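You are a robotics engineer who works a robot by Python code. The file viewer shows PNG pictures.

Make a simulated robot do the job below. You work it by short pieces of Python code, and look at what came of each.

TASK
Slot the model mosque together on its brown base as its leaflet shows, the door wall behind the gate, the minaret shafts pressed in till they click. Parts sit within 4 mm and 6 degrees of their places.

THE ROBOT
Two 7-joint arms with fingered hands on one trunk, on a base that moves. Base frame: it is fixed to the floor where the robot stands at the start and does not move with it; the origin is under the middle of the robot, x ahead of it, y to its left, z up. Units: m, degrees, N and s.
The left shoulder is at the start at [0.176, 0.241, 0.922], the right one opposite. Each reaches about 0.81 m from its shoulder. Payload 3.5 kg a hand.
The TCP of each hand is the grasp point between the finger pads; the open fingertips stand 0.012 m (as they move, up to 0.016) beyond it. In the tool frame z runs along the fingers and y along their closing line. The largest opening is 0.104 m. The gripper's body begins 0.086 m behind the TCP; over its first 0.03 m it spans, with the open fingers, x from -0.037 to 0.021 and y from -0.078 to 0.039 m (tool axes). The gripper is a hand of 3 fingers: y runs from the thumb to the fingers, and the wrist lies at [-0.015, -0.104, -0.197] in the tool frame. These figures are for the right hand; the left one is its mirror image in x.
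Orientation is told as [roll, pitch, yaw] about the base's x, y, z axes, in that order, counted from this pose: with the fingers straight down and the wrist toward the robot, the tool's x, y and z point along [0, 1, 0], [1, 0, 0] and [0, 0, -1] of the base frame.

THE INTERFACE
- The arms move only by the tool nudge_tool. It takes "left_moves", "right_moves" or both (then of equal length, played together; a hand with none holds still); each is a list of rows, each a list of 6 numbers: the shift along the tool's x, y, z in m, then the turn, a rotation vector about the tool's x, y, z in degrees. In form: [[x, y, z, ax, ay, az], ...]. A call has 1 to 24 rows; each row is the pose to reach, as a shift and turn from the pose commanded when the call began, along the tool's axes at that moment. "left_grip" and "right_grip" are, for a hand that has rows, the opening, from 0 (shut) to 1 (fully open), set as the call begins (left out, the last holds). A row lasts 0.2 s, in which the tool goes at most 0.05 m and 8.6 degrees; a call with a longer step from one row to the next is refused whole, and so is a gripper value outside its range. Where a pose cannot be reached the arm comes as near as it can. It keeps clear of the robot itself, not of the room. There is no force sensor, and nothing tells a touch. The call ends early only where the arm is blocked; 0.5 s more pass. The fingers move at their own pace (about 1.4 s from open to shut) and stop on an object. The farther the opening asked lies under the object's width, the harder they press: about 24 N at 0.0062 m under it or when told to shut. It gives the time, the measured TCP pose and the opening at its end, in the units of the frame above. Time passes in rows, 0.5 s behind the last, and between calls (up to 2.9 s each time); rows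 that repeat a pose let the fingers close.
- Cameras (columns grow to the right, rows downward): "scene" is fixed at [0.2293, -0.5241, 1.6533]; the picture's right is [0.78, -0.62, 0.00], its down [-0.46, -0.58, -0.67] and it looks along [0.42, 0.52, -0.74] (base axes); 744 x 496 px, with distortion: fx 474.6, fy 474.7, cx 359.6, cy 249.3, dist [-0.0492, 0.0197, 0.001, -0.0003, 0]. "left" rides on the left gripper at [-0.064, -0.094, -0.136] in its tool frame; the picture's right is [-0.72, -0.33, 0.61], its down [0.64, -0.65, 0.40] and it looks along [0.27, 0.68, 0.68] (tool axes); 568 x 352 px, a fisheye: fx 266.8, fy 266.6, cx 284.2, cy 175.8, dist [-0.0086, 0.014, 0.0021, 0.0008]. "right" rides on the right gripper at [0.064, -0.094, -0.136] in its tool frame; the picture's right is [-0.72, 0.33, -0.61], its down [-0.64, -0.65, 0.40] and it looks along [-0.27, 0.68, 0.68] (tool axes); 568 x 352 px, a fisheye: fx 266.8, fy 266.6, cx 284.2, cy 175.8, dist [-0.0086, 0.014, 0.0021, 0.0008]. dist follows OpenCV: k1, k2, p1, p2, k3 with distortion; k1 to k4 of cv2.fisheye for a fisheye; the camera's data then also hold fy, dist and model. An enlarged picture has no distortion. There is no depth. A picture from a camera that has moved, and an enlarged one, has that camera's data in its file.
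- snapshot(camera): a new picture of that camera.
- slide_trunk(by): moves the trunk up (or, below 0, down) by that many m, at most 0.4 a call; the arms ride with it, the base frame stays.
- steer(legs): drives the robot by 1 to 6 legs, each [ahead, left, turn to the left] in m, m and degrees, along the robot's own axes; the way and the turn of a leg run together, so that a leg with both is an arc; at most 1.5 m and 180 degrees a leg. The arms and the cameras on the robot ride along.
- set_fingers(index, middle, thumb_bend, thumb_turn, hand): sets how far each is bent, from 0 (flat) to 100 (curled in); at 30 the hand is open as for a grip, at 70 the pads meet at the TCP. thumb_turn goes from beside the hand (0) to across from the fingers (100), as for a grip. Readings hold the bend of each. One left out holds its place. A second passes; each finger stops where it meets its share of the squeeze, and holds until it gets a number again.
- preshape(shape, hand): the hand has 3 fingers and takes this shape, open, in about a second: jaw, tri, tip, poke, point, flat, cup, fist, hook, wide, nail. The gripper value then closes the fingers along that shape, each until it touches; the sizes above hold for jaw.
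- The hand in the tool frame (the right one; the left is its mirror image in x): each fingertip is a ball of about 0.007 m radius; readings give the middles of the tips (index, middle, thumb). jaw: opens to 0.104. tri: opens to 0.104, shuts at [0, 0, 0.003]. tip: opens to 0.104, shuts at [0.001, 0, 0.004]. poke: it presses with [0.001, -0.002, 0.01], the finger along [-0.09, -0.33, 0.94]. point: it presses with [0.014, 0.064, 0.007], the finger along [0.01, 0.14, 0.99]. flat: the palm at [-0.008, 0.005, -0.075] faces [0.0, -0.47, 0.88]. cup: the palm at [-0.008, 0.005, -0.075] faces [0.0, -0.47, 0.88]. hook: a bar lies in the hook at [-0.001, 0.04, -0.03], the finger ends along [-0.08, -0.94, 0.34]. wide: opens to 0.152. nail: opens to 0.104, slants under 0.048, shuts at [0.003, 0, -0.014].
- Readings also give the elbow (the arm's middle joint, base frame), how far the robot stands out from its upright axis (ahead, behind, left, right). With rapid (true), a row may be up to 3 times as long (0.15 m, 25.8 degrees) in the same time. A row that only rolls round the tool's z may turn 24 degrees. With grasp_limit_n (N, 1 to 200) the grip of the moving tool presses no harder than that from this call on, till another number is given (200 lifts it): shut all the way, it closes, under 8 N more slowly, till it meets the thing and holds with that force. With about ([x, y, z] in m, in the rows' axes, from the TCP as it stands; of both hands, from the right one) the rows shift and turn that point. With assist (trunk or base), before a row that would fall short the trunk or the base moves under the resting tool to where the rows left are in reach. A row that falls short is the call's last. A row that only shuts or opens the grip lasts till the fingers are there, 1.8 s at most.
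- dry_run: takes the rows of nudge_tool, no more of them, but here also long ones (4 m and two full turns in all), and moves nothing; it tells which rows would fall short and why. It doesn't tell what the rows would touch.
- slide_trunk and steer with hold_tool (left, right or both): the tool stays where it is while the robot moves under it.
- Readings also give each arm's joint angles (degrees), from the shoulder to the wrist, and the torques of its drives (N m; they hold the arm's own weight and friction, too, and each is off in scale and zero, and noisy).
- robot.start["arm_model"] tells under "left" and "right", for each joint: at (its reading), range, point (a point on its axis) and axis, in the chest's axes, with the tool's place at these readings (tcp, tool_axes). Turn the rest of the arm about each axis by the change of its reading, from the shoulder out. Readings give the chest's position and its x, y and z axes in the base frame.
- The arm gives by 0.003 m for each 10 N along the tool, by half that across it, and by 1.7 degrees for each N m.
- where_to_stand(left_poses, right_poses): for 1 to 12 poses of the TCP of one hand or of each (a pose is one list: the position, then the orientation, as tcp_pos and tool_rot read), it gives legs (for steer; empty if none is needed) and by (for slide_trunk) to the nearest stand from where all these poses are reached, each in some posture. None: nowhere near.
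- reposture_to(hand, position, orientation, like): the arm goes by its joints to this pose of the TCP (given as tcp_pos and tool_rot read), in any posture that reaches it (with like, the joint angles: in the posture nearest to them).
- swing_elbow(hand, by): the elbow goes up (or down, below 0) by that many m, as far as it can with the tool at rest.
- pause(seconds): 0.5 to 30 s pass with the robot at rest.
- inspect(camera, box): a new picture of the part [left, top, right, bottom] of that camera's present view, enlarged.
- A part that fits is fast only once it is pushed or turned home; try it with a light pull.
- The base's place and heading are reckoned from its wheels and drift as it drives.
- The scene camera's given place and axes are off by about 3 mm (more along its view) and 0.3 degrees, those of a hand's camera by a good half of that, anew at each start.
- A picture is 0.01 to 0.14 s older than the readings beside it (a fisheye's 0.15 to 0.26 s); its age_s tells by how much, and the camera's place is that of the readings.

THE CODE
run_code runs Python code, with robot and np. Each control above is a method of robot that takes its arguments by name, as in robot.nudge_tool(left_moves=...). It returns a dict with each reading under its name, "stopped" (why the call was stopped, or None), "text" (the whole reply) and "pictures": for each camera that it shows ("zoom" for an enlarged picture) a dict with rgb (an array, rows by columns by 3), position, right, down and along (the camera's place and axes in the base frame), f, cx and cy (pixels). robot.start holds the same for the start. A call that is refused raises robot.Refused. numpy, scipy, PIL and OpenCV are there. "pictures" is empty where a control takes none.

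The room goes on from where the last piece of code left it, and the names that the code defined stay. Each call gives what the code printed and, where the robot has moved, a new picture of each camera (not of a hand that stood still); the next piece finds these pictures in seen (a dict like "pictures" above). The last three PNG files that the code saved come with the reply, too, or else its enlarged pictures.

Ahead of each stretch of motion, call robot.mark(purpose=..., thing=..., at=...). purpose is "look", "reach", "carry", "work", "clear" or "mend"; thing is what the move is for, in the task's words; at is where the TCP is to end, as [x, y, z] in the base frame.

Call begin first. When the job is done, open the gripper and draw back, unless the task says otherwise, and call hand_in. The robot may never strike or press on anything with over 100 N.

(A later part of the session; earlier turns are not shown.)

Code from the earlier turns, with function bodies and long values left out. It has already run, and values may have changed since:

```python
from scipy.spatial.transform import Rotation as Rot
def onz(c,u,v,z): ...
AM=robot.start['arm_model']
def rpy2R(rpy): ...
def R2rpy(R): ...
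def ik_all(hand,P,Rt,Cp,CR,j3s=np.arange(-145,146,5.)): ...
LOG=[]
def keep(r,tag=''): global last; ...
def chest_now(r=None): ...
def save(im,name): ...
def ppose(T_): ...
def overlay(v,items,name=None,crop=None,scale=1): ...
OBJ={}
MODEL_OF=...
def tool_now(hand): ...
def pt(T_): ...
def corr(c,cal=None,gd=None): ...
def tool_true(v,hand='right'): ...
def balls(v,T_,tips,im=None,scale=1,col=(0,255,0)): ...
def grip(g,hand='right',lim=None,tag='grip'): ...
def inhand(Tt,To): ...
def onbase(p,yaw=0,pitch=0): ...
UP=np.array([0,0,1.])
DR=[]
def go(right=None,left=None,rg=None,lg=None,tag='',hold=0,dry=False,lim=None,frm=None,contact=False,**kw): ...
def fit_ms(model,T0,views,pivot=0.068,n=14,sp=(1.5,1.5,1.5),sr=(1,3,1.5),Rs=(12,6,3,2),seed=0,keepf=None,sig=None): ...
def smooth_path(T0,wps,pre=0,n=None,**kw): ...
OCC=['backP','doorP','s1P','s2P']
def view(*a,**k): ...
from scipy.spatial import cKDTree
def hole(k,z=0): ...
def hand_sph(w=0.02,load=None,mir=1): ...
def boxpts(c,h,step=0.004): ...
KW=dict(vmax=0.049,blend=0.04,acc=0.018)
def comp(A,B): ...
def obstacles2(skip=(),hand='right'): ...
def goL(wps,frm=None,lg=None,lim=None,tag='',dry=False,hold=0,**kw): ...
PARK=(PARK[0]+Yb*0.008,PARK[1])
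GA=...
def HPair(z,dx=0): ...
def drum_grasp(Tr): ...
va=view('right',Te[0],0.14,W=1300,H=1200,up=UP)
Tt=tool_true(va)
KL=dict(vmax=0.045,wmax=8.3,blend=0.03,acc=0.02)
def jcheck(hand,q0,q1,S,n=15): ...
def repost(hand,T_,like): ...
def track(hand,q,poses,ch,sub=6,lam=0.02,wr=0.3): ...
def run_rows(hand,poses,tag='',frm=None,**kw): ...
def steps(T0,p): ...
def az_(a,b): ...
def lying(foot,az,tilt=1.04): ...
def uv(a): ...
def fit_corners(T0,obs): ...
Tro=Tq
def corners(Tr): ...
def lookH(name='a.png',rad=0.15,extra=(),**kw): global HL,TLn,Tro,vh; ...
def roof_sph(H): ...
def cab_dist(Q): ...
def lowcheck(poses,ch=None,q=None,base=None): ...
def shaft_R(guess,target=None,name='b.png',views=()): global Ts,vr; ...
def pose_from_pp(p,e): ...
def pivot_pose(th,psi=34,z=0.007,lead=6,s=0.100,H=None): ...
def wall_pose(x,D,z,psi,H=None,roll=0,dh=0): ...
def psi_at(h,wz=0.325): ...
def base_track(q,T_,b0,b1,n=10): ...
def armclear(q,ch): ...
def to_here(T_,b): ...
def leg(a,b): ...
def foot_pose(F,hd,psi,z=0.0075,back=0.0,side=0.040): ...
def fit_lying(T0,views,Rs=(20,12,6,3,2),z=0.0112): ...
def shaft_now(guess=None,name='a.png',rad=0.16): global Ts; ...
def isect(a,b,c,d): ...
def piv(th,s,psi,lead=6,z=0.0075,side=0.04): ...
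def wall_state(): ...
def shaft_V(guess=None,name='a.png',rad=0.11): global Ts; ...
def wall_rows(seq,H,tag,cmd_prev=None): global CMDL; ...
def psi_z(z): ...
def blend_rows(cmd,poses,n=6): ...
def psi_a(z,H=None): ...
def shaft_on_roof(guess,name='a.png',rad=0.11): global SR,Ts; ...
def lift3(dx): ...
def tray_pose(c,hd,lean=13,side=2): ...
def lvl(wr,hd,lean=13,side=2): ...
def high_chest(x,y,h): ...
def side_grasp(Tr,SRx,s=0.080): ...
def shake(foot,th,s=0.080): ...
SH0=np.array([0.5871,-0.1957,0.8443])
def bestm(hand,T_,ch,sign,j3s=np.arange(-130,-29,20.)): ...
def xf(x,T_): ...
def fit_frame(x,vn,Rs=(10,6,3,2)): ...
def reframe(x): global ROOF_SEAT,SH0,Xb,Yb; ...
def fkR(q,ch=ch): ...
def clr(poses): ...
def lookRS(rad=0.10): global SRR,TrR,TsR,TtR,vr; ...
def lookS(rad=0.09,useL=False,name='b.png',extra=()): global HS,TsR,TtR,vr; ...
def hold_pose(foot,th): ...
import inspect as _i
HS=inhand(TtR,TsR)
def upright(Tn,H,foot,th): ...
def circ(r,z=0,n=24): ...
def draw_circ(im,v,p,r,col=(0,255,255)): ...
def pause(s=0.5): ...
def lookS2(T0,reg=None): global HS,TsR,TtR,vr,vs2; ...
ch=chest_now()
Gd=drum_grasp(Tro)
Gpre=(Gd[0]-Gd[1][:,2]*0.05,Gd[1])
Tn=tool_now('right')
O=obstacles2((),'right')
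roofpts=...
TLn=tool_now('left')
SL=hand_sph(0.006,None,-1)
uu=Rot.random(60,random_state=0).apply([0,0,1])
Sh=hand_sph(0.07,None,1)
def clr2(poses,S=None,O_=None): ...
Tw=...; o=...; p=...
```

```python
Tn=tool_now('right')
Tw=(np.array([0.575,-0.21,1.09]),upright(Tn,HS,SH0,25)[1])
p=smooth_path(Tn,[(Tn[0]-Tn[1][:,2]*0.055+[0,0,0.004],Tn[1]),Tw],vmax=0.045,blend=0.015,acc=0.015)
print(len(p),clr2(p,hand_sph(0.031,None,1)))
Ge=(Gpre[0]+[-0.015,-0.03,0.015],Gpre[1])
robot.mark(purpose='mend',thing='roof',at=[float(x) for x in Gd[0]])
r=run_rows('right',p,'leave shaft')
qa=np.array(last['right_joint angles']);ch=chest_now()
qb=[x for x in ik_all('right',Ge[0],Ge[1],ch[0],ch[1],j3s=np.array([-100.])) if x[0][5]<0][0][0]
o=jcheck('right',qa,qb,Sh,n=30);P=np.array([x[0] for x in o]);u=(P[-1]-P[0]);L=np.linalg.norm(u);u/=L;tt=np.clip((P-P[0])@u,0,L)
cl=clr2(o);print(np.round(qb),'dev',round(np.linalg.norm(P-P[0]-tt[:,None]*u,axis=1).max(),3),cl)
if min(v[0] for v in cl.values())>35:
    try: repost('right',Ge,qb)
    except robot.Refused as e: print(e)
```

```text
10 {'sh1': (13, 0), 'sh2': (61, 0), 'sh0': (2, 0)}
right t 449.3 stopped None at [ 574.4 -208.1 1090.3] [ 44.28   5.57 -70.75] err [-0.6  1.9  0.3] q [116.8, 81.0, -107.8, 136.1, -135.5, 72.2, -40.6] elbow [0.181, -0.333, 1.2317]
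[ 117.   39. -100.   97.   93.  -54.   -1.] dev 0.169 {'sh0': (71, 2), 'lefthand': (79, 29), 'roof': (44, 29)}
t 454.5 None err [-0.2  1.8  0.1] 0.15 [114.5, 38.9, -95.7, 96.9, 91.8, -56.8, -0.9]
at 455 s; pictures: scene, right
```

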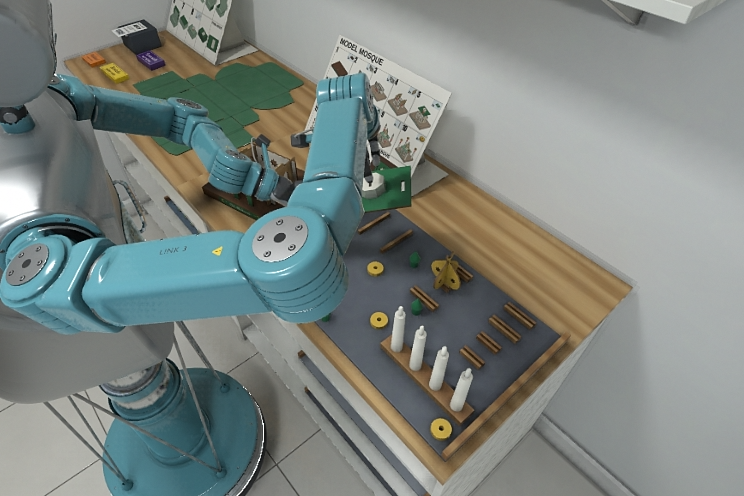

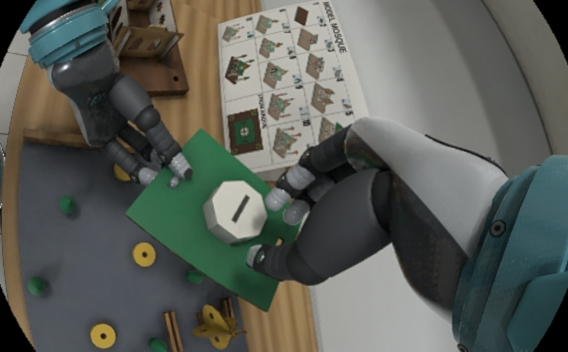

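```python
def lookR(T0,name='a.png'):
    global va,Tt,TroR
    va=view('right',T0[0]+T0[1][:,1]*0.02,0.13,W=1300,H=1200,up=UP);va['occ']=False;Tt=tool_true(va)
    TroR=fit_ms('roof',T0,[va],pivot=0.012,n=8,sp=(2,2,2),sr=(1,1,1),Rs=(20,12,6,3,2))
    G=drum_grasp(TroR);print('grasp in tool',*ppose(inhand(Tt,G)))
    save(balls(va,Tt,np.array(last['right_fingertips']),overlay(va,[('roof',TroR)])),name);return G
Gd=lookR(Tro)
DR.clear()
if np.linalg.norm(TroR[0]-Tro[0])<0.008:
    go(right=[(Gd[0]-Gd[1][:,2]*0.038,Gd[1])],rg=0.68,lim=200,tag='over drum',**KW);pause()
    Gd=lookR(TroR)
```

```text
scores [535, 535, 535, 535, 535, 535] [ 706.42    4.27 1036.55] [-13.54   0.6   46.01]
grasp in tool [13.54 31.07 60.21] [ 0.4  -0.82 -0.39]
right t 455.5 rows 3 at [ 698.    15.4 1086.1] [-13.53   0.55  46.08] err [ 1.5 -0.5 -1.8] [ 0.04 -0.03  0.07] w 0.0737 q [111.8, 33.3, -96.9, 94.2, 87.5, -54.5, 2.1] tq [14.03, 0.07, 5.97, -0.69, -0.2, 0.59, 0.19]
scores [499, 499, 499, 499, 499, 499] [ 706.21    2.6  1034.99] [-13.81   3.95  43.62]
grasp in tool [ 0.37 -0.87 37.87] [ 3.95 -0.22  1.6 ]
at 456 s; pictures: scene, right, a.png
```

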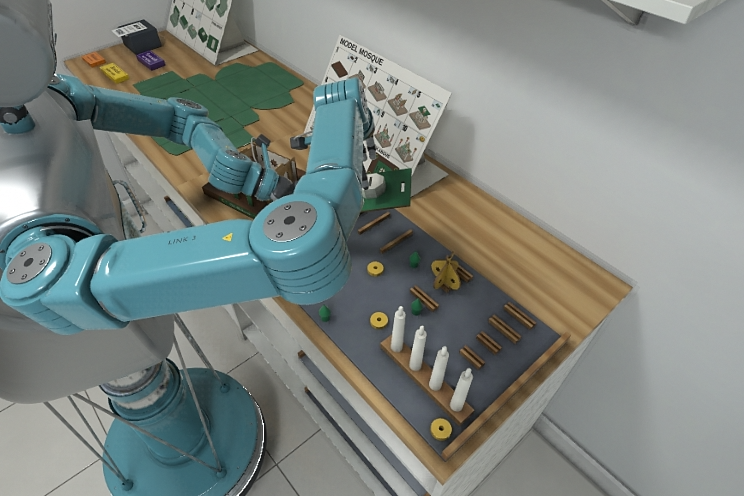

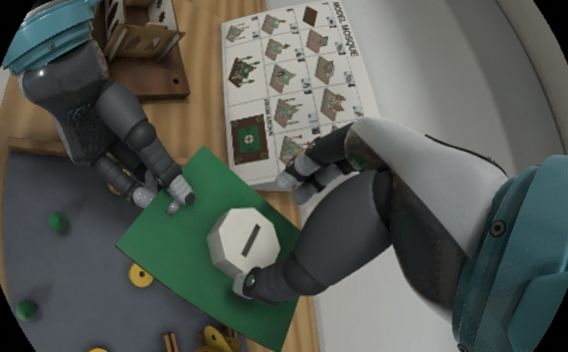

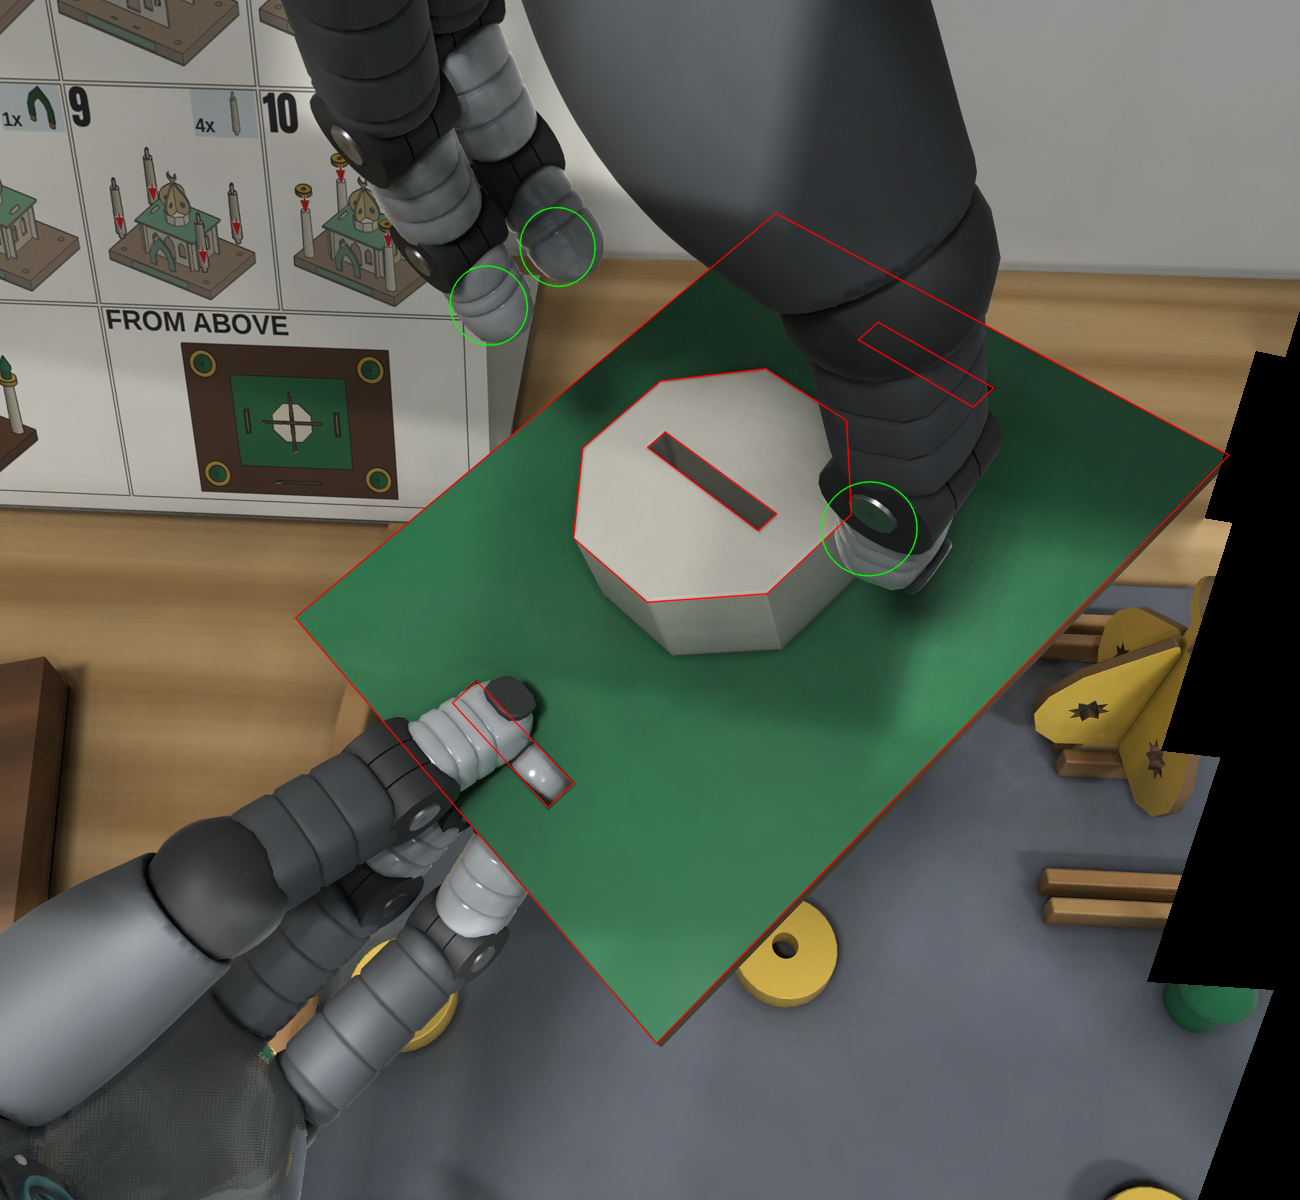

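```python
Tn=tool_now('right')
Rm=Rot.from_rotvec(0.6*Rot.from_matrix(Gd[1]@Tt[1].T).as_rotvec()).as_matrix()@Tn[1]
go(right=[(Gd[0]+(Tn[0]-Tt[0])+[0,0,0.001],Rm)],tag='down drum',vmax=0.014,acc=0.006)
Gd=lookR(TroR)
```

```text
right t 457.4 rows 5 at [ 704.2    7.7 1051.4] [-13.69   2.86  44.54] err [ 0.9 -0.9  1.1] [-0.2   0.21 -0.08] w 0.0742 q [108.6, 32.1, -98.8, 92.5, 84.1, -53.6, 3.4] tq [14.12, -0.38, 5.94, -0.72, -0.12, 0.58, 0.13]
scores [453, 453, 453, 453, 453, 453] [ 707.05    1.48 1035.31] [-13.84   4.21  43.47]
grasp in tool [ 0.3  -0.07  1.78] [ 1.56 -0.09  0.71]
at 457 s; pictures: scene, right, a.png
```

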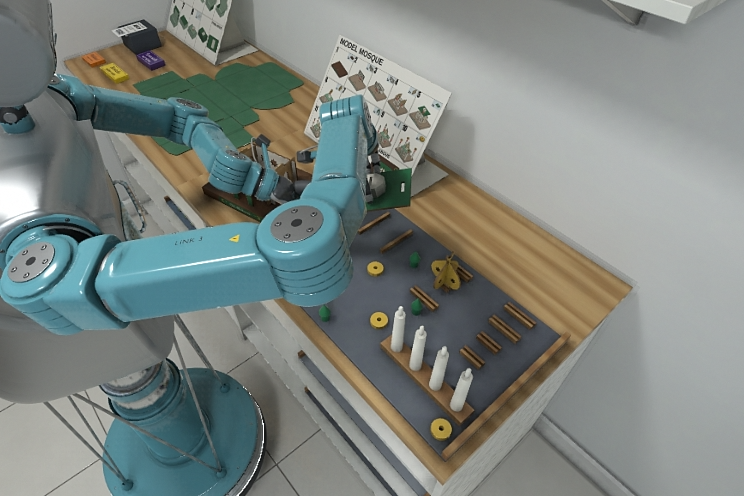

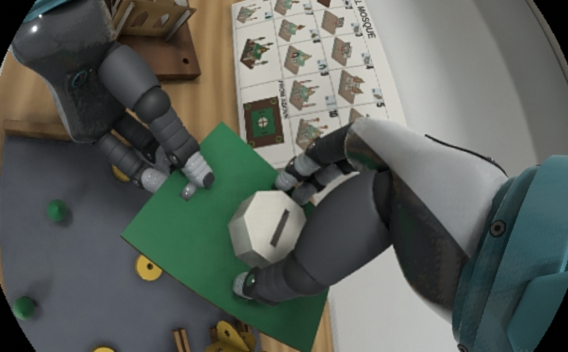

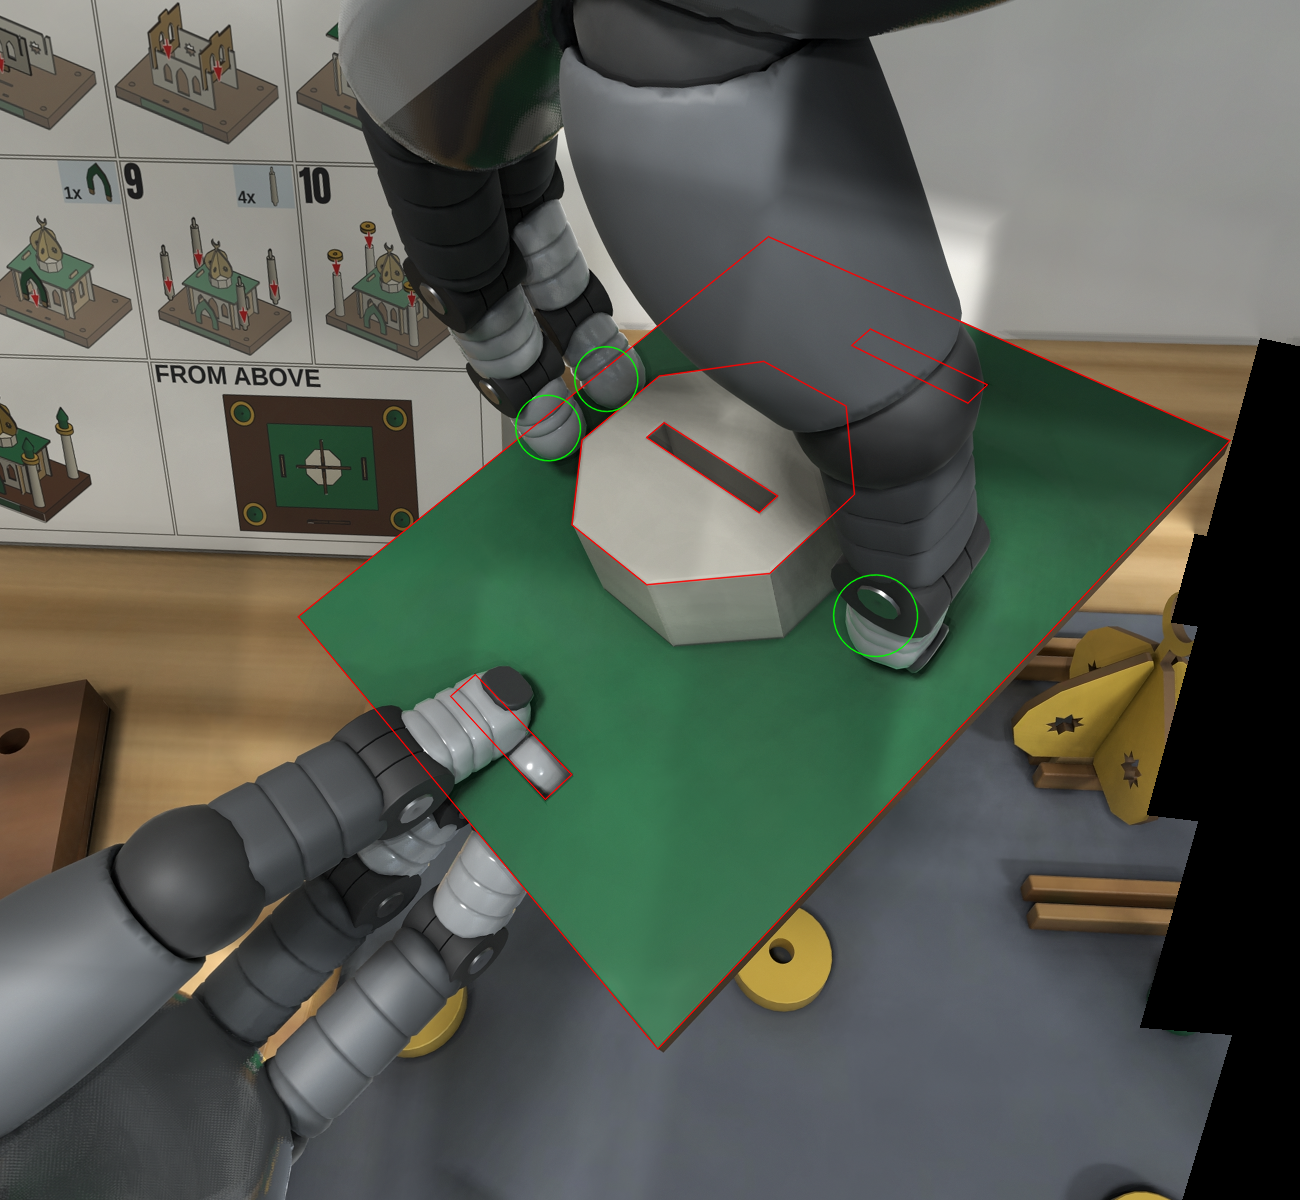

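```python
r=keep(robot.nudge_tool(right_moves=[[0.0002,0,0.0012,0.5,0,0.3]]*4,right_grip=0.44),'grip drum');print(r['right_width'],r['right_fingertips'])
pause()
print(last['right_width'],last['right_fingertips'],last['left_fingertips'])
Gd=lookR(TroR);HR=inhand(Tt,TroR);print('HR',*ppose(HR))
for t in np.array(last['right_fingertips']): print(np.round(TroR[1].T@(Tt[0]+Tt[1]@t-TroR[0])*1000,1))
```

```text
0.0457 [[0.006, 0.0294, 0.0044], [-0.0111, 0.0291, 0.0037], [0.0005, -0.0317, 0.0029]]
0.0461 [[0.006, 0.0294, 0.0044], [-0.0111, 0.0291, 0.0037], [-0.0001, -0.0349, 0.003]] [[-0.0044, 0.0039, 0.0043], [0.0092, 0.0029, 0.0023], [-0.0013, -0.0058, 0.0033]]
scores [432, 432, 432, 432, 432, 432] [ 704.73   -0.27 1035.88] [-14.64   3.58  41.83]
grasp in tool [ 0.07 -2.23 -0.95] [ 0.71 -0.77  2.06]
HR [-2.79 -3.53 14.5 ] [179.23  -0.71  92.07]
[32.5  9.8 10.6]
[32.8 -7.3 11.1]
[-31.6   1.4  11.1]
at 459 s; pictures: scene, right, a.png
```

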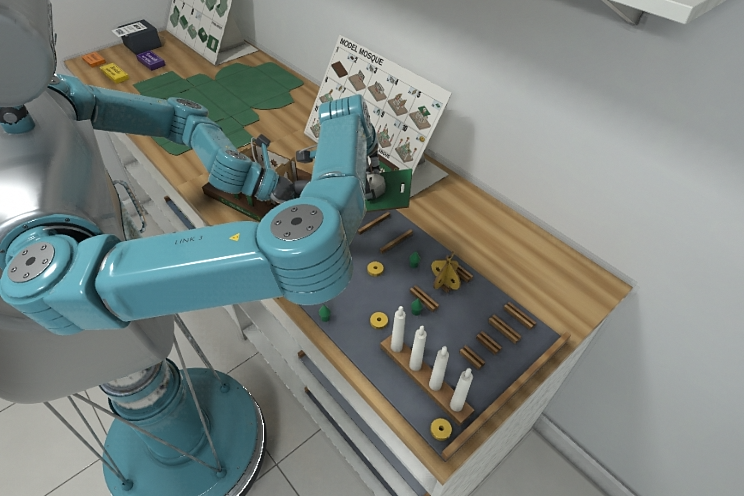

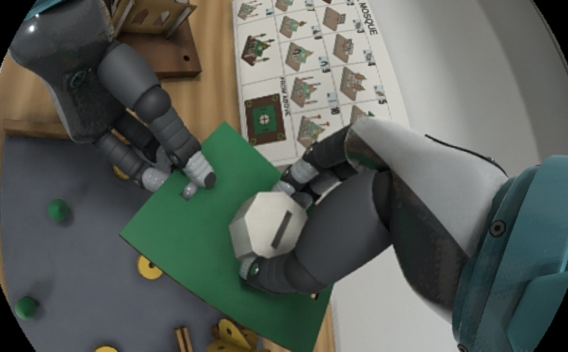

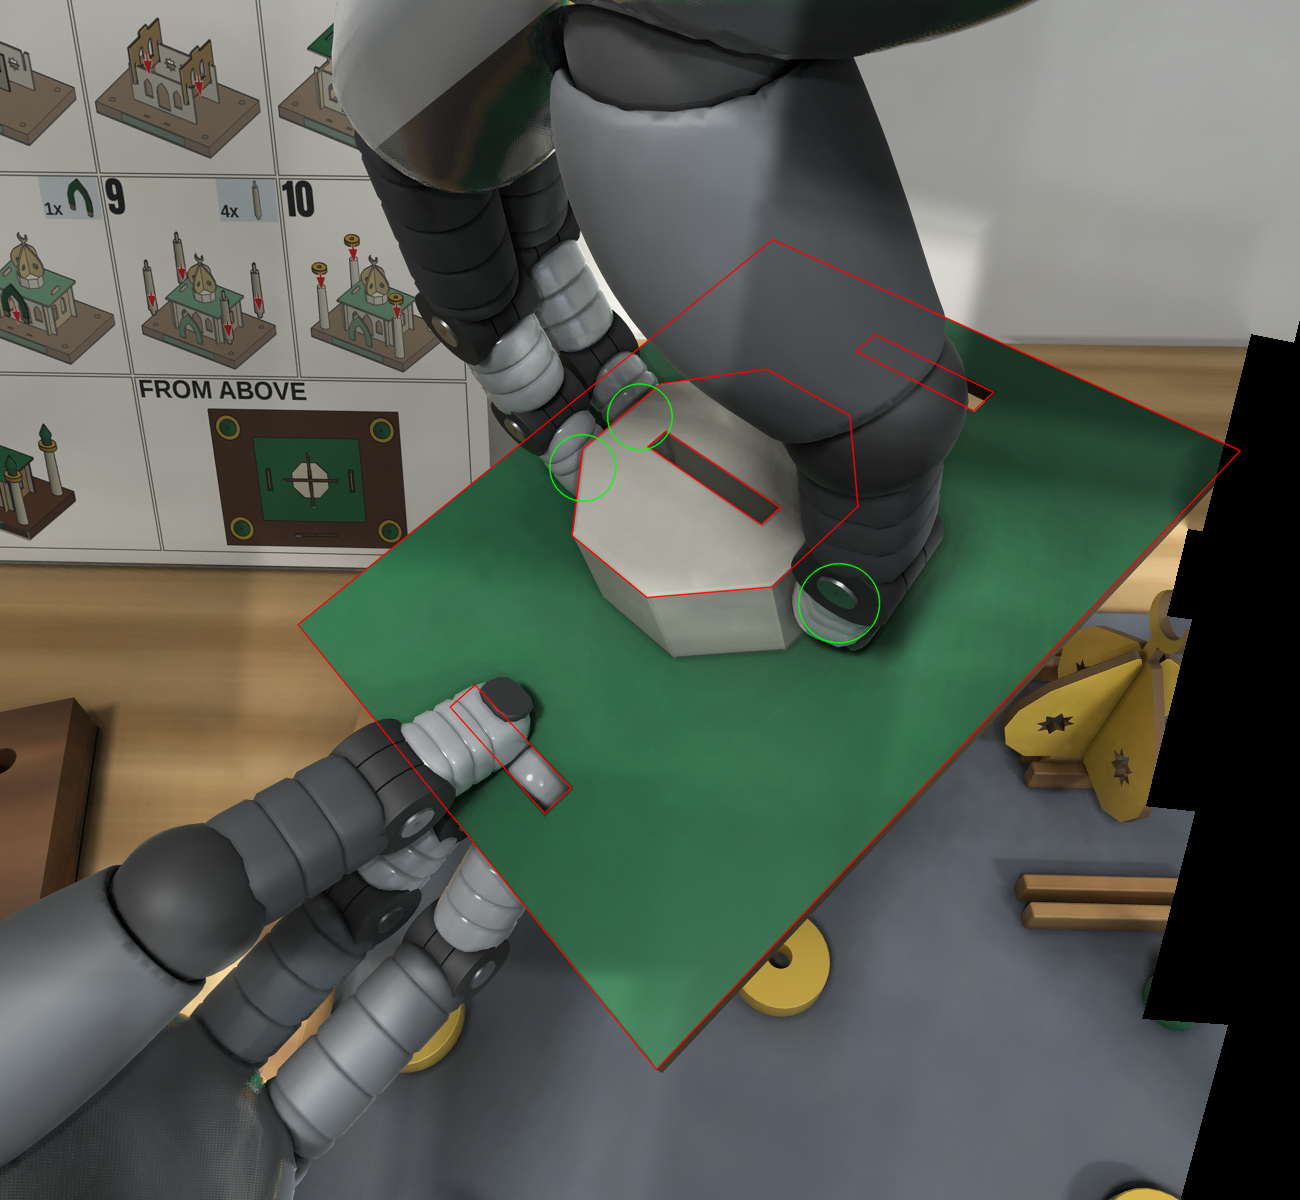

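```python
for tag,r_ in LOG:
    if tag in('grip drum','lift roof'): print(r_['clock'],tag,r_['right_fingertips'])
grip(0.3,hand='left');pause()
print(last['right_fingertips'])
Gd=lookR(TroR);HR=inhand(Tt,TroR);print('HR',*ppose(HR))
TLn=tool_now('left')
for t in np.array(last['left_fingertips']): print(np.round(TroR[1].T@(TLn[0]+TLn[1]@t-TroR[0])*1000,1))
```

```text
247.5 grip drum [[0.0056, 0.0288, 0.0039], [-0.0109, 0.0291, 0.0041], [0.0004, -0.032, 0.003]]
250.0 lift roof [[0.0056, 0.0288, 0.0039], [-0.011, 0.0288, 0.0042], [-0.0001, -0.0344, 0.003]]
458.7 grip drum [[0.006, 0.0294, 0.0044], [-0.0111, 0.0291, 0.0037], [0.0005, -0.0317, 0.0029]]
t 460.6 w 0.0292 [58.0, 58.0, 59.0, 100.0] [[-0.0062, 0.0231, 0.0047], [0.0113, 0.0222, 0.0034], [-0.0003, -0.024, 0.0031]] [0.6655, 0.0482, 1.0187] [179.4, 80.0, -42.5]
[[0.006, 0.0294, 0.0044], [-0.0111, 0.0291, 0.0037], [0.0001, -0.0341, 0.0031]]
scores [427, 427, 427, 427, 427, 427] [ 703.57   -1.26 1035.24] [-13.46   3.96  41.97]
grasp in tool [ 0.04 -3.37 -0.51] [1.03 0.39 1.89]
HR [-2.51 -4.73 14.99] [-179.61   -1.03   91.88]
[ 17.3  60.9 -25.3]
[ -0.3  60.6 -25.9]
[ 7.3 59.2 21.1]
at 461 s; pictures: scene, left, a.png
```

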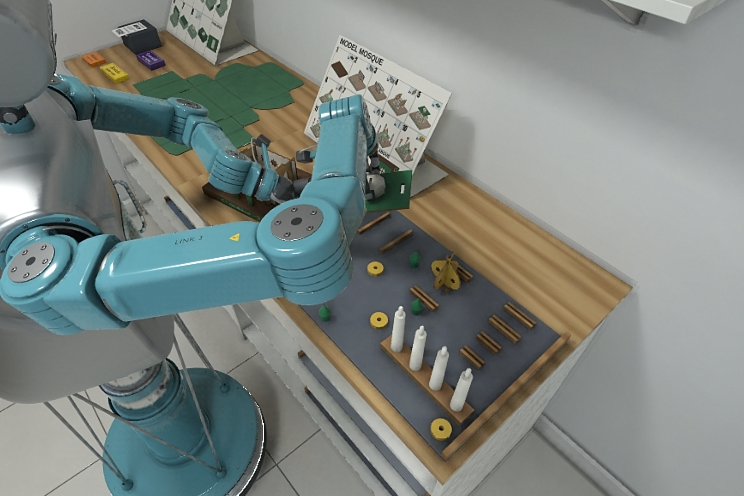

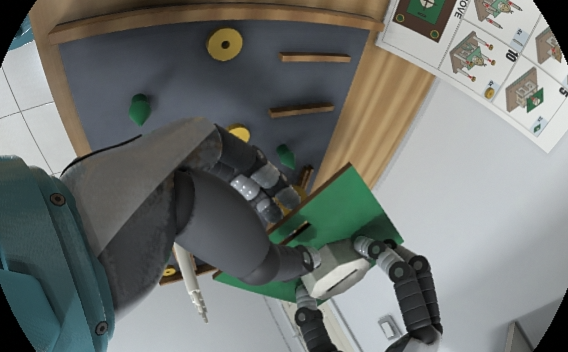

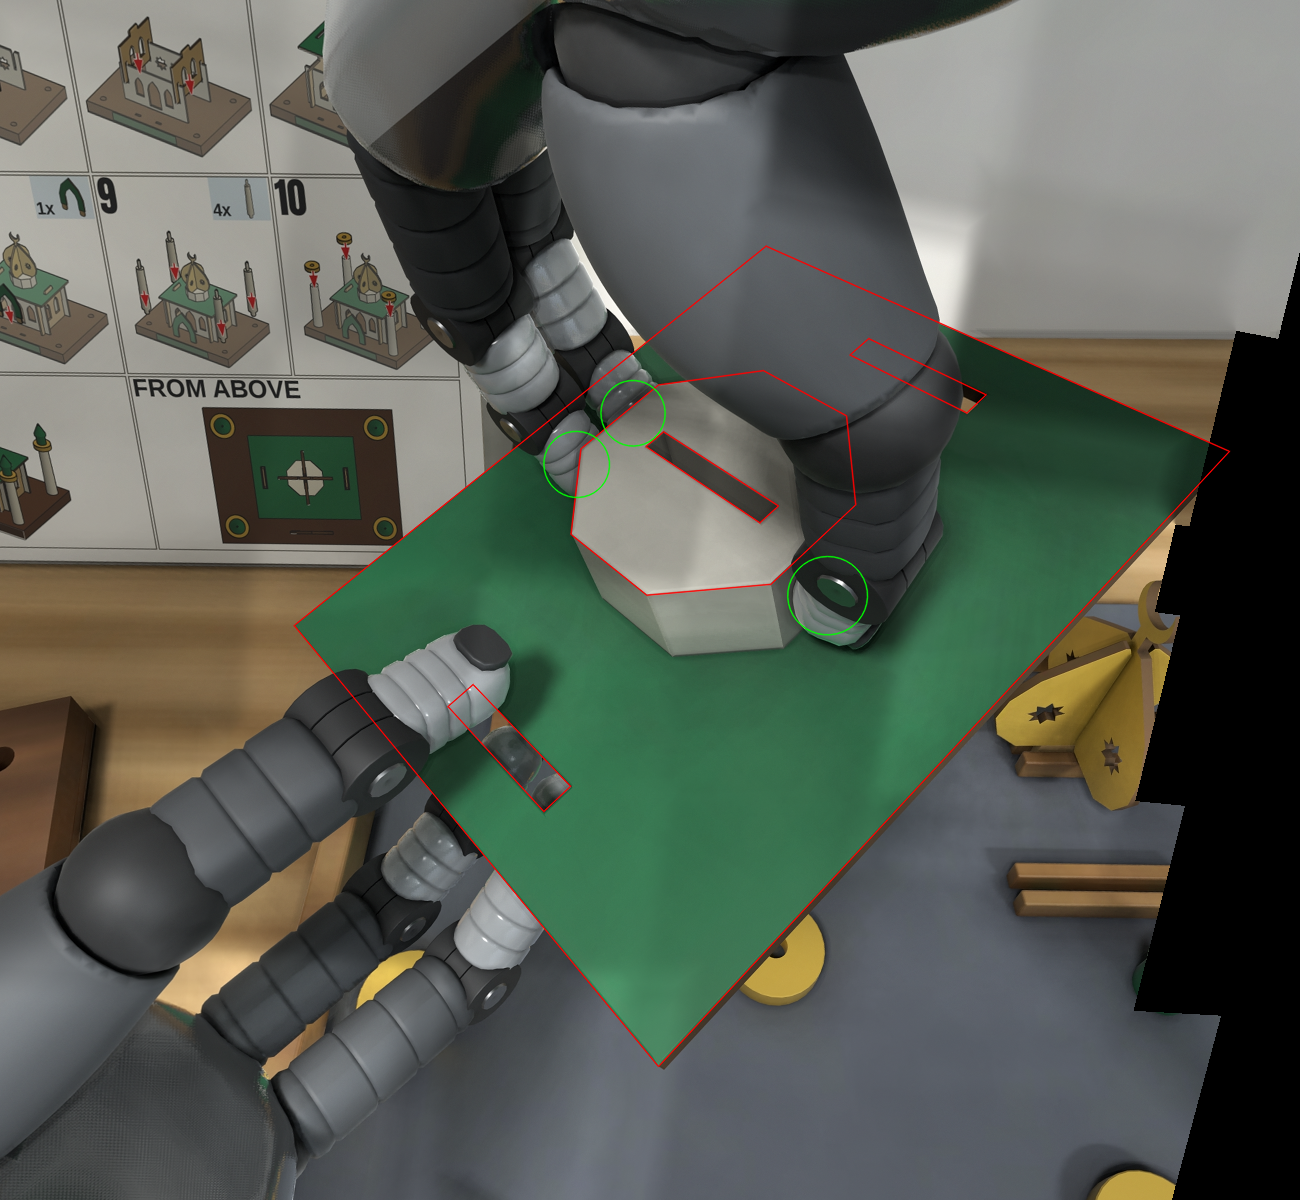

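```python
def best_q(P,R,ch,j3s=np.array([-120.,-105.,-90,-75]),hand='right'):
    s=[x for x in ik_all(hand,P,R,ch[0],ch[1],j3s=j3s) if x[0][5]<-15]
    return max(s,key=lambda x:x[1]) if s else (None,-99,None)
tasks={}
for k in 'ABCD': tasks['h'+k]=([np.r_[hole(k,0)[:2],z] for z in (0.965,1.06)],range(-20,101,20))
for n in ['sh0','sh3']: tasks[n]=([np.r_[OBJ[n][0][:2],z] for z in (0.965,1.03)],range(-60,41,20))
for n in ['rg0','rg1','rg2','rg3','cp0','cp1','cp2','cp3']: tasks[n]=([np.r_[OBJ[n][0][:2],0.84]],range(-60,61,20))
tasks['roof']=([OBJ['base'][0]+[0,0,0.1]],[16.4])
fixed={'pairT':comp(OBJ['pairT'],GA) if isinstance(GA,tuple) else None}
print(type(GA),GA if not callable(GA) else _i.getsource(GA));print(HPair)
for st in [(0.205,0.245,5),(0.2,0.245,12),(0.18,0.26,8),(0.16,0.28,5),(0.16,0.24,10),(0.19,0.30,0)]:
    c=high_chest(*st);out={}
    for k,(Ps,yaws) in tasks.items():
        m=[(min(best_q(P,rpy2R([0,0,y]),c)[1] for P in Ps),y) for y in yaws];b=max(m);out[k]=(round(b[0]),b[1])
    print(st,out)
```

```text
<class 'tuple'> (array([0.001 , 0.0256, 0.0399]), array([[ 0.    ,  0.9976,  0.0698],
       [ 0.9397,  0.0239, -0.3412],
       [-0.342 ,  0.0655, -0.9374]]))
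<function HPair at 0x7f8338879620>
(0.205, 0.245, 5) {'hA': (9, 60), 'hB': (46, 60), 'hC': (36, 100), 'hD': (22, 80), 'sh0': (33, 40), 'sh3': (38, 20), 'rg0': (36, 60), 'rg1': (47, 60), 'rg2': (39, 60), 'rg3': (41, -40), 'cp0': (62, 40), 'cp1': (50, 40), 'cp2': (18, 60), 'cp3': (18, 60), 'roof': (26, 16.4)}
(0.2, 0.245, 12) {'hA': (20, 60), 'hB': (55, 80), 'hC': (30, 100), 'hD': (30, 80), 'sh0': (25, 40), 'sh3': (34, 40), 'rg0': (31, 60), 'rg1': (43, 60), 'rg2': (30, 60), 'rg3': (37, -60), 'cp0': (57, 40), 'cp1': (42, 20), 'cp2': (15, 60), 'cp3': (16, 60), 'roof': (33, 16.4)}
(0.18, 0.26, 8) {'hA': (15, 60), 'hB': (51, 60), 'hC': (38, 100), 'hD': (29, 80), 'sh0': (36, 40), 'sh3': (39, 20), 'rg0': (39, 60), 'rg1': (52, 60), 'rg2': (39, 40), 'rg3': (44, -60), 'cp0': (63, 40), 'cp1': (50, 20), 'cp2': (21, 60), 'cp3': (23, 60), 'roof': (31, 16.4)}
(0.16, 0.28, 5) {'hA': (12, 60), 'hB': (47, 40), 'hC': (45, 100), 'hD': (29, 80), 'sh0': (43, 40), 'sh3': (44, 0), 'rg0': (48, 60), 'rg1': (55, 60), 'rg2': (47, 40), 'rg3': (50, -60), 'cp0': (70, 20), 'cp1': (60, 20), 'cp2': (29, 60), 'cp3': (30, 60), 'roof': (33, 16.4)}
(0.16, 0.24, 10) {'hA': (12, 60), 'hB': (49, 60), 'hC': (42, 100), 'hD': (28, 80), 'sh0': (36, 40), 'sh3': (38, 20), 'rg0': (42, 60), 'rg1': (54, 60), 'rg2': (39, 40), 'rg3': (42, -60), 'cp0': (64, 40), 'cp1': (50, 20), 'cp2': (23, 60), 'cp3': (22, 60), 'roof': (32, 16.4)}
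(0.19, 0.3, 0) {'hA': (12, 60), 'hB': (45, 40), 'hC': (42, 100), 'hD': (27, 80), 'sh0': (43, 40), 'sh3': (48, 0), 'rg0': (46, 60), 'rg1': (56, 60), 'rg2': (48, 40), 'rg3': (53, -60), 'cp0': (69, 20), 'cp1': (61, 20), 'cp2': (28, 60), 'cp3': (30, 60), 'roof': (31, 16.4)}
at 461 s; pictures: none, as the robot has not moved
```

```python
STN=(0.165,0.29,9.0);c=high_chest(*STN)
for nm,T_ in [('pairT',comp(OBJ['pairT'],GA)),('pairRoof',comp(onbase([0,0,0.102],yaw=90),GA)),('pairRoofHi',comp(onbase([0,0,0.16],yaw=90),GA))]:
    b=best_q(T_[0],T_[1],c);print(nm,*pt(T_),np.round(b[0]),round(b[1]))
print(last['base_pose'] if 'base_pose' in last else [k for k in last if 'base' in k])
PARK_old=PARK;PARKn=(np.array([0.628,0.636,0.963]),rpy2R([0,-27,-54.6]))
TLn=tool_now('left');ch=chest_now()
wl=[(TLn[0]-TLn[1][:,2]*0.05,TLn[1]),(np.array([0.60,0.30,1.07]),Rot.from_rotvec(0.45*Rot.from_matrix(PARKn[1]@TLn[1].T).as_rotvec()).as_matrix()@TLn[1]),(PARKn[0]+[0,-0.03,0.05],PARKn[1]),PARKn]
p=smooth_path(TLn,wl,**KW);print(len(p),np.degrees(Rot.from_matrix(PARKn[1]@TLn[1].T).magnitude()))
o=track('left',last['left_joint angles'],p,ch)
for x in o[::2]+[o[-1]]: print(np.round(x[0]),round(x[1]*1000,1))
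OL=obstacles2((),'left');OL['roof']=cKDTree(TroR[0]+roofpts@TroR[1].T);OL['leaflet']=O['leaflet']
print(clr2(p,hand_sph(0.03,None,-1),OL))
print(AM['left']['range'])
```

```text
pairT [ 775.6 -133.4  884.2] [-19.88  -3.71   2.61] [ 74.  72. -90.  92.  35. -48.  48.] 52
pairRoof [633.4 363.8 986. ] [-20.04  -3.76 107.76] [ 101.   32. -105.  106.   94.  -32.  -34.] 38
pairRoofHi [ 633.4  363.8 1044. ] [-20.04  -3.76 107.76] [ 110.   32. -105.  106.  104.  -35.  -36.] 38
[]
28 174.3099786912318
[  62.   21.  -80.  117.    3.  -69. -114.] 0.0
[  57.   26.  -79.  128.    1.  -74. -109.] 0.0
[  53.   31.  -72.  136.    5.  -77. -100.] 0.1
[ 49.  37. -64. 143.  12. -79. -90.] 0.1
[ 46.  43. -54. 144.  21. -79. -79.] 45.7
[ 41.  53. -42. 144.  32. -75. -67.] 88.8
[ 33.  67. -27. 144.  45. -63. -54.] 106.6
[ 18.  97. -18. 144.  46. -31. -32.] 80.4
[ 26. 112. -36. 144.  48.  -8. -21.] 18.8
[ 18. 124. -41. 137.  53.  15. -13.] 0.2
[ 10. 130. -45. 127.  51.  33.   2.] 0.2
[  2. 130. -48. 115.  49.  47.  18.] 0.1
[ -5. 127. -50. 102.  48.  59.  34.] 0.2
[-12. 118. -47.  90.  45.  64.  38.] 0.1
[-13. 116. -46.  88.  44.  64.  38.] 0.0
{'dome': (28, 16), 'righthand': (67, 0), 'roof': (10, 0)}
[[-66.0, 170.0], [-23.0, 147.0], [-147.0, 147.0], [2.0, 144.0], [-164.0, 164.0], [-115.0, 115.0], [-172.0, 172.0]]
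at 461 s; pictures: none, as the robot has not moved
```

```python
OL.pop('dome',None);O.pop('dome',None)
Tw=(TLn[0]-TLn[1][:,2]*0.06+[0,0,0.015],TLn[1]);qa=track('left',last['left_joint angles'],smooth_path(TLn,[Tw]),ch)[-1][0];print(np.round(qa))
SL=hand_sph(0.03,None,-1)
for dz in [0,0.04]:
  for x in ik_all('left',PARKn[0]+[0,0,dz],PARKn[1],ch[0],ch[1],j3s=np.array([-100.,-80,-60,-40,-20])):
    qb=x[0];o=jcheck('left',qa,qb,SL,n=30);P=np.array([y[0] for y in o]);u=(P[-1]-P[0]);L=np.linalg.norm(u);u/=L;tt=np.clip((P-P[0])@u,0,L)
    print(dz,np.round(qb).astype(int),round(x[1]),'elb',np.round(x[2],2),'dev',round(np.linalg.norm(P-P[0]-tt[:,None]*u,axis=1).max(),3),'zmin',round(P[:,2].min(),3),'xmax',round(P[:,0].max(),3),'zmax',round(max(y[2][:,2].max() for y in o),3),clr2(o,SL,OL))
```

```text
[  60.   25.  -81.  128.    1.  -76. -113.]
0 [  78  104 -100   88   -7   53   73] 43 elb [0.29 0.74 1.22] dev 0.165 zmin 0.922 xmax 0.778 zmax 1.091 {'house': (-10, 15), 'gate': (33, 10), 'base': (63, 17), 'rim': (70, 7), 'roof': (31, 1), 'leaflet': (68, 15)}
0 [ 50 104 -80  88   6  53  64] 43 elb [0.31 0.74 1.25] dev 0.167 zmin 0.873 xmax 0.748 zmax 1.091 {'house': (-30, 12), 'gate': (-1, 11), 'base': (13, 17), 'rim': (49, 7), 'roof': (32, 0)}
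0 [  19  107  -60   88 -159  -56 -127] 5 elb [0.33 0.73 1.28] dev 0.152 zmin 0.963 xmax 0.76 zmax 1.091 {'house': (-1, 13), 'gate': (14, 11), 'base': (66, 15), 'roof': (29, 1), 'leaflet': (73, 11)}
0 [ 19 107 -60  88  21  56  53] 40 elb [0.33 0.73 1.28] dev 0.183 zmin 0.821 xmax 0.71 zmax 1.091 {'house': (-39, 14), 'gate': (-35, 11), 'rg0': (68, 6), 'base': (-13, 17), 'rim': (28, 7), 'roof': (32, 0)}
0.04 [  89  107 -100   90  162  -56  -94] 2 elb [0.27 0.74 1.21] dev 0.174 zmin 0.84 xmax 0.677 zmax 1.131 {'house': (-29, 13), 'gate': (-30, 9), 'rg0': (75, 4), 'base': (-9, 9), 'rim': (36, 4), 'roof': (32, 0)}
0.04 [  89  107 -100   90  -18   56   86] 40 elb [0.27 0.74 1.21] dev 0.173 zmin 0.985 xmax 0.797 zmax 1.131 {'house': (27, 14), 'gate': (62, 9), 'roof': (23, 3), 'leaflet': (50, 16)}
0.04 [ 58 107 -80  90  -2  54  74] 40 elb [0.29 0.74 1.25] dev 0.168 zmin 0.919 xmax 0.767 zmax 1.131 {'house': (-19, 13), 'gate': (26, 10), 'base': (56, 16), 'rim': (67, 7), 'roof': (32, 1), 'leaflet': (79, 15)}
0.04 [ -56  146  -60   90  -91 -106 -156] 1 elb [0.52 0.58 1.31] dev 0.178 zmin 0.831 xmax 0.685 zmax 1.131 {'house': (-23, 6), 'gate': (-31, 6), 'base': (-29, 7), 'rim': (51, 2), 'roof': (32, 0)}
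0.04 [-56 146 -60  90  89 106  24] 1 elb [0.52 0.58 1.31] dev 0.347 zmin 0.704 xmax 0.628 zmax 1.131 {'house': (21, 4), 'gate': (1, 5), 'rg0': (55, 3), 'cp2': (76, 2), 'base': (-8, 6), 'rim': (-7, 4), 'roof': (32, 0)}
0.04 [  23  112  -60   90 -160  -56 -122] 4 elb [0.32 0.72 1.3 ] dev 0.152 zmin 1.003 xmax 0.761 zmax 1.131 {'house': (10, 12), 'gate': (26, 10), 'roof': (29, 1), 'leaflet': (70, 10)}
0.04 [ 23 112 -60  90  20  56  58] 35 elb [0.32 0.72 1.3 ] dev 0.188 zmin 0.845 xmax 0.719 zmax 1.131 {'house': (-36, 12), 'gate': (-25, 10), 'rg0': (76, 6), 'base': (-9, 14), 'rim': (37, 7), 'roof': (32, 0)}
at 461 s; pictures: none, as the robot has not moved
```

```python
cs=corr(dict(robot.snapshot(camera='scene')['pictures']['scene'],cam='scene'))
bl=onz(cs,305,133,0.823);br=onz(cs,416,177,0.823);print('leaflet foot',bl,br)
print('top ray', [onz(cs,451,94,z) for z in (1.0,1.03,1.06)],[onz(cs,337,35,z) for z in (1.0,1.03,1.06)])
print([k for k in last.keys()])
print(last.get('base at'),last.get('base'))
```

```text
leaflet foot [0.8932 0.5212 0.823 ] [1.0009 0.1515 0.823 ]
top ray [array([1.1541, 0.1937, 1.    ]), array([1.1111, 0.1605, 1.03  ]), array([1.0681, 0.1273, 1.06  ])] [array([1.152 , 0.6799, 1.    ]), array([1.1091, 0.6243, 1.03  ]), array([1.0661, 0.5686, 1.06  ])]
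['stopped', 'text', 'clock', 'left_tcp_pos', 'left_tool_rot', 'left_width', 'left_shape', 'left_bend', 'left_fingertips', 'left_joint angles', 'left_joint torques', 'left_elbow', 'right_tcp_pos', 'right_tool_rot', 'right_width', 'right_shape', 'right_bend', 'right_fingertips', 'right_joint angles', 'right_joint torques', 'right_elbow', 'trunk travel left (down, up)', 'robot x, y, heading', 'stands out', 'chest position', 'chest axes', 'pictures']
None None
at 461 s; pictures: none, as the robot has not moved
```

```python
O['leaflet']=OL['leaflet']=cKDTree(np.array([bl+(br-bl)*a+np.array([0.28,0.08,0.96])*b for a in np.linspace(0,1,25) for b in np.linspace(0,0.3,20)]))
TLn=tool_now('left')
wl=[(TLn[0]-TLn[1][:,2]*0.035,TLn[1]),(TLn[0]-TLn[1][:,2]*0.06+[0.015,0.02,0.035],TLn[1])]
print(clr2(smooth_path(TLn,wl,n=20,**KL),SL,OL))
robot.mark(purpose='mend',thing='roof',at=[float(x) for x in wl[-1][0]])
goL(wl,tag='L off roof',**KL)
b0=last['robot x, y, heading'];print(b0);lg=leg(b0,STN);print(lg,last['stands out'])
robot.mark(purpose='mend',thing='roof',at=[float(x) for x in OBJ['base'][0]+[0,0,0.10]])
r=keep(robot.steer(legs=[lg]),'to house stand');DR.clear()
print(r['robot x, y, heading'],r['right_tcp_pos'],r['right_tool_rot'],r['left_tcp_pos'],r['left_tool_rot'],r['right_fingertips'],r['right_joint angles'],r['left_joint angles'])
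```

```text
{'righthand': (57, 0), 'roof': (10, 5)}
left t 462.2 rows 4 stopped None at [ 638.2  107.1 1044.3] [178.91  79.95 -43.15] err [-1.  -1.8  2.5] [-0.05  0.08 -0.05] w 0.0287 q [62.4, 29.1, -78.5, 130.1, 6.1, -74.6, -114.5] tq [9.64, -0.48, 4.52, 2.32, -0.78, 0.18, -0.05] elbow [0.5261, 0.5081, 1.0561]
[0.156, 0.2137, -11.9]
[0.007105708925791793, 0.07692910774246722, 20.9] [0.621, 0.24, 0.425, 0.443]
[0.1687, 0.2911, 9.6] [0.7502, 0.2952, 1.0506] [-13.7, 3.3, 65.6] [0.6536, 0.3651, 1.0424] [179.5, 80.0, -20.9] [[0.006, 0.0294, 0.0044], [-0.0111, 0.0291, 0.0037], [0.0001, -0.0341, 0.0031]] [108.7, 31.8, -99.0, 92.5, 83.8, -54.1, 4.3] [62.4, 29.0, -78.5, 130.0, 6.0, -74.6, -114.5]
at 464 s; pictures: scene, right, left
```

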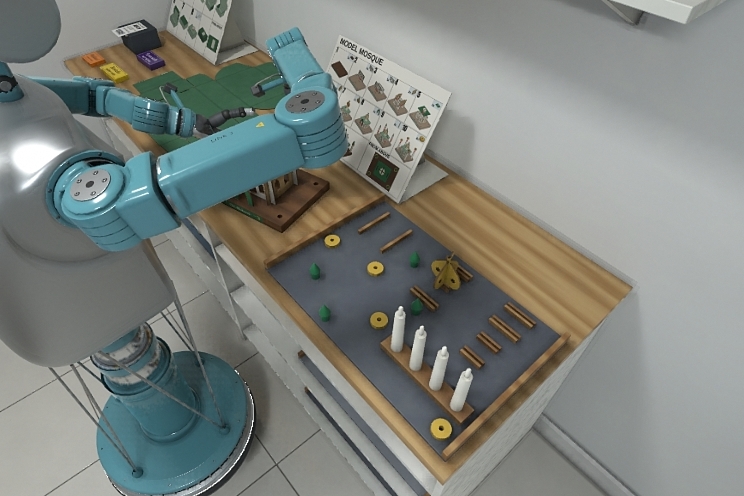

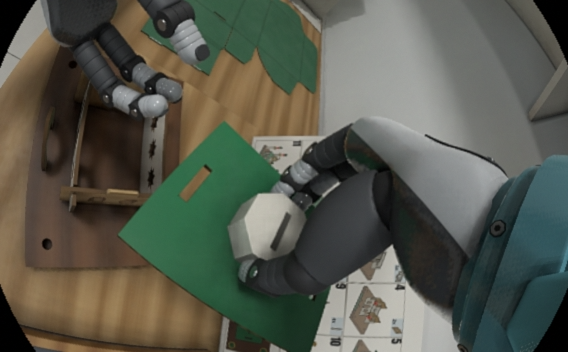

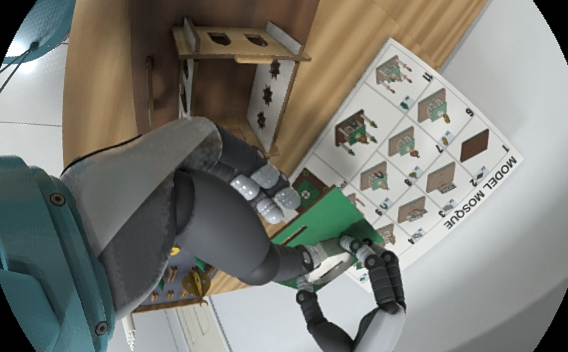

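```python
HOUSE=['base','backP','doorP','s1P','s2P','gateP']
vR=view('right',OBJ['base'][0]+[-0.02,-0.03,0.03],0.17,W=1400,H=1300,up=UP)
vL=view('left',OBJ['base'][0]+[0,0,0.05],0.15,W=1300,H=1200,up=UP)
save(overlay(vR,[(MODEL_OF[n],OBJ[n],(0,255,0)) for n in HOUSE]),'a.png');save(overlay(vL,[(MODEL_OF[n],OBJ[n],(0,255,0)) for n in HOUSE]),'b.png')
print(OCC.keys() if isinstance(OCC,dict) else OCC)
```

```text
['backP', 'doorP', 's1P', 's2P']
at 464 s; pictures: a.png, b.png
```

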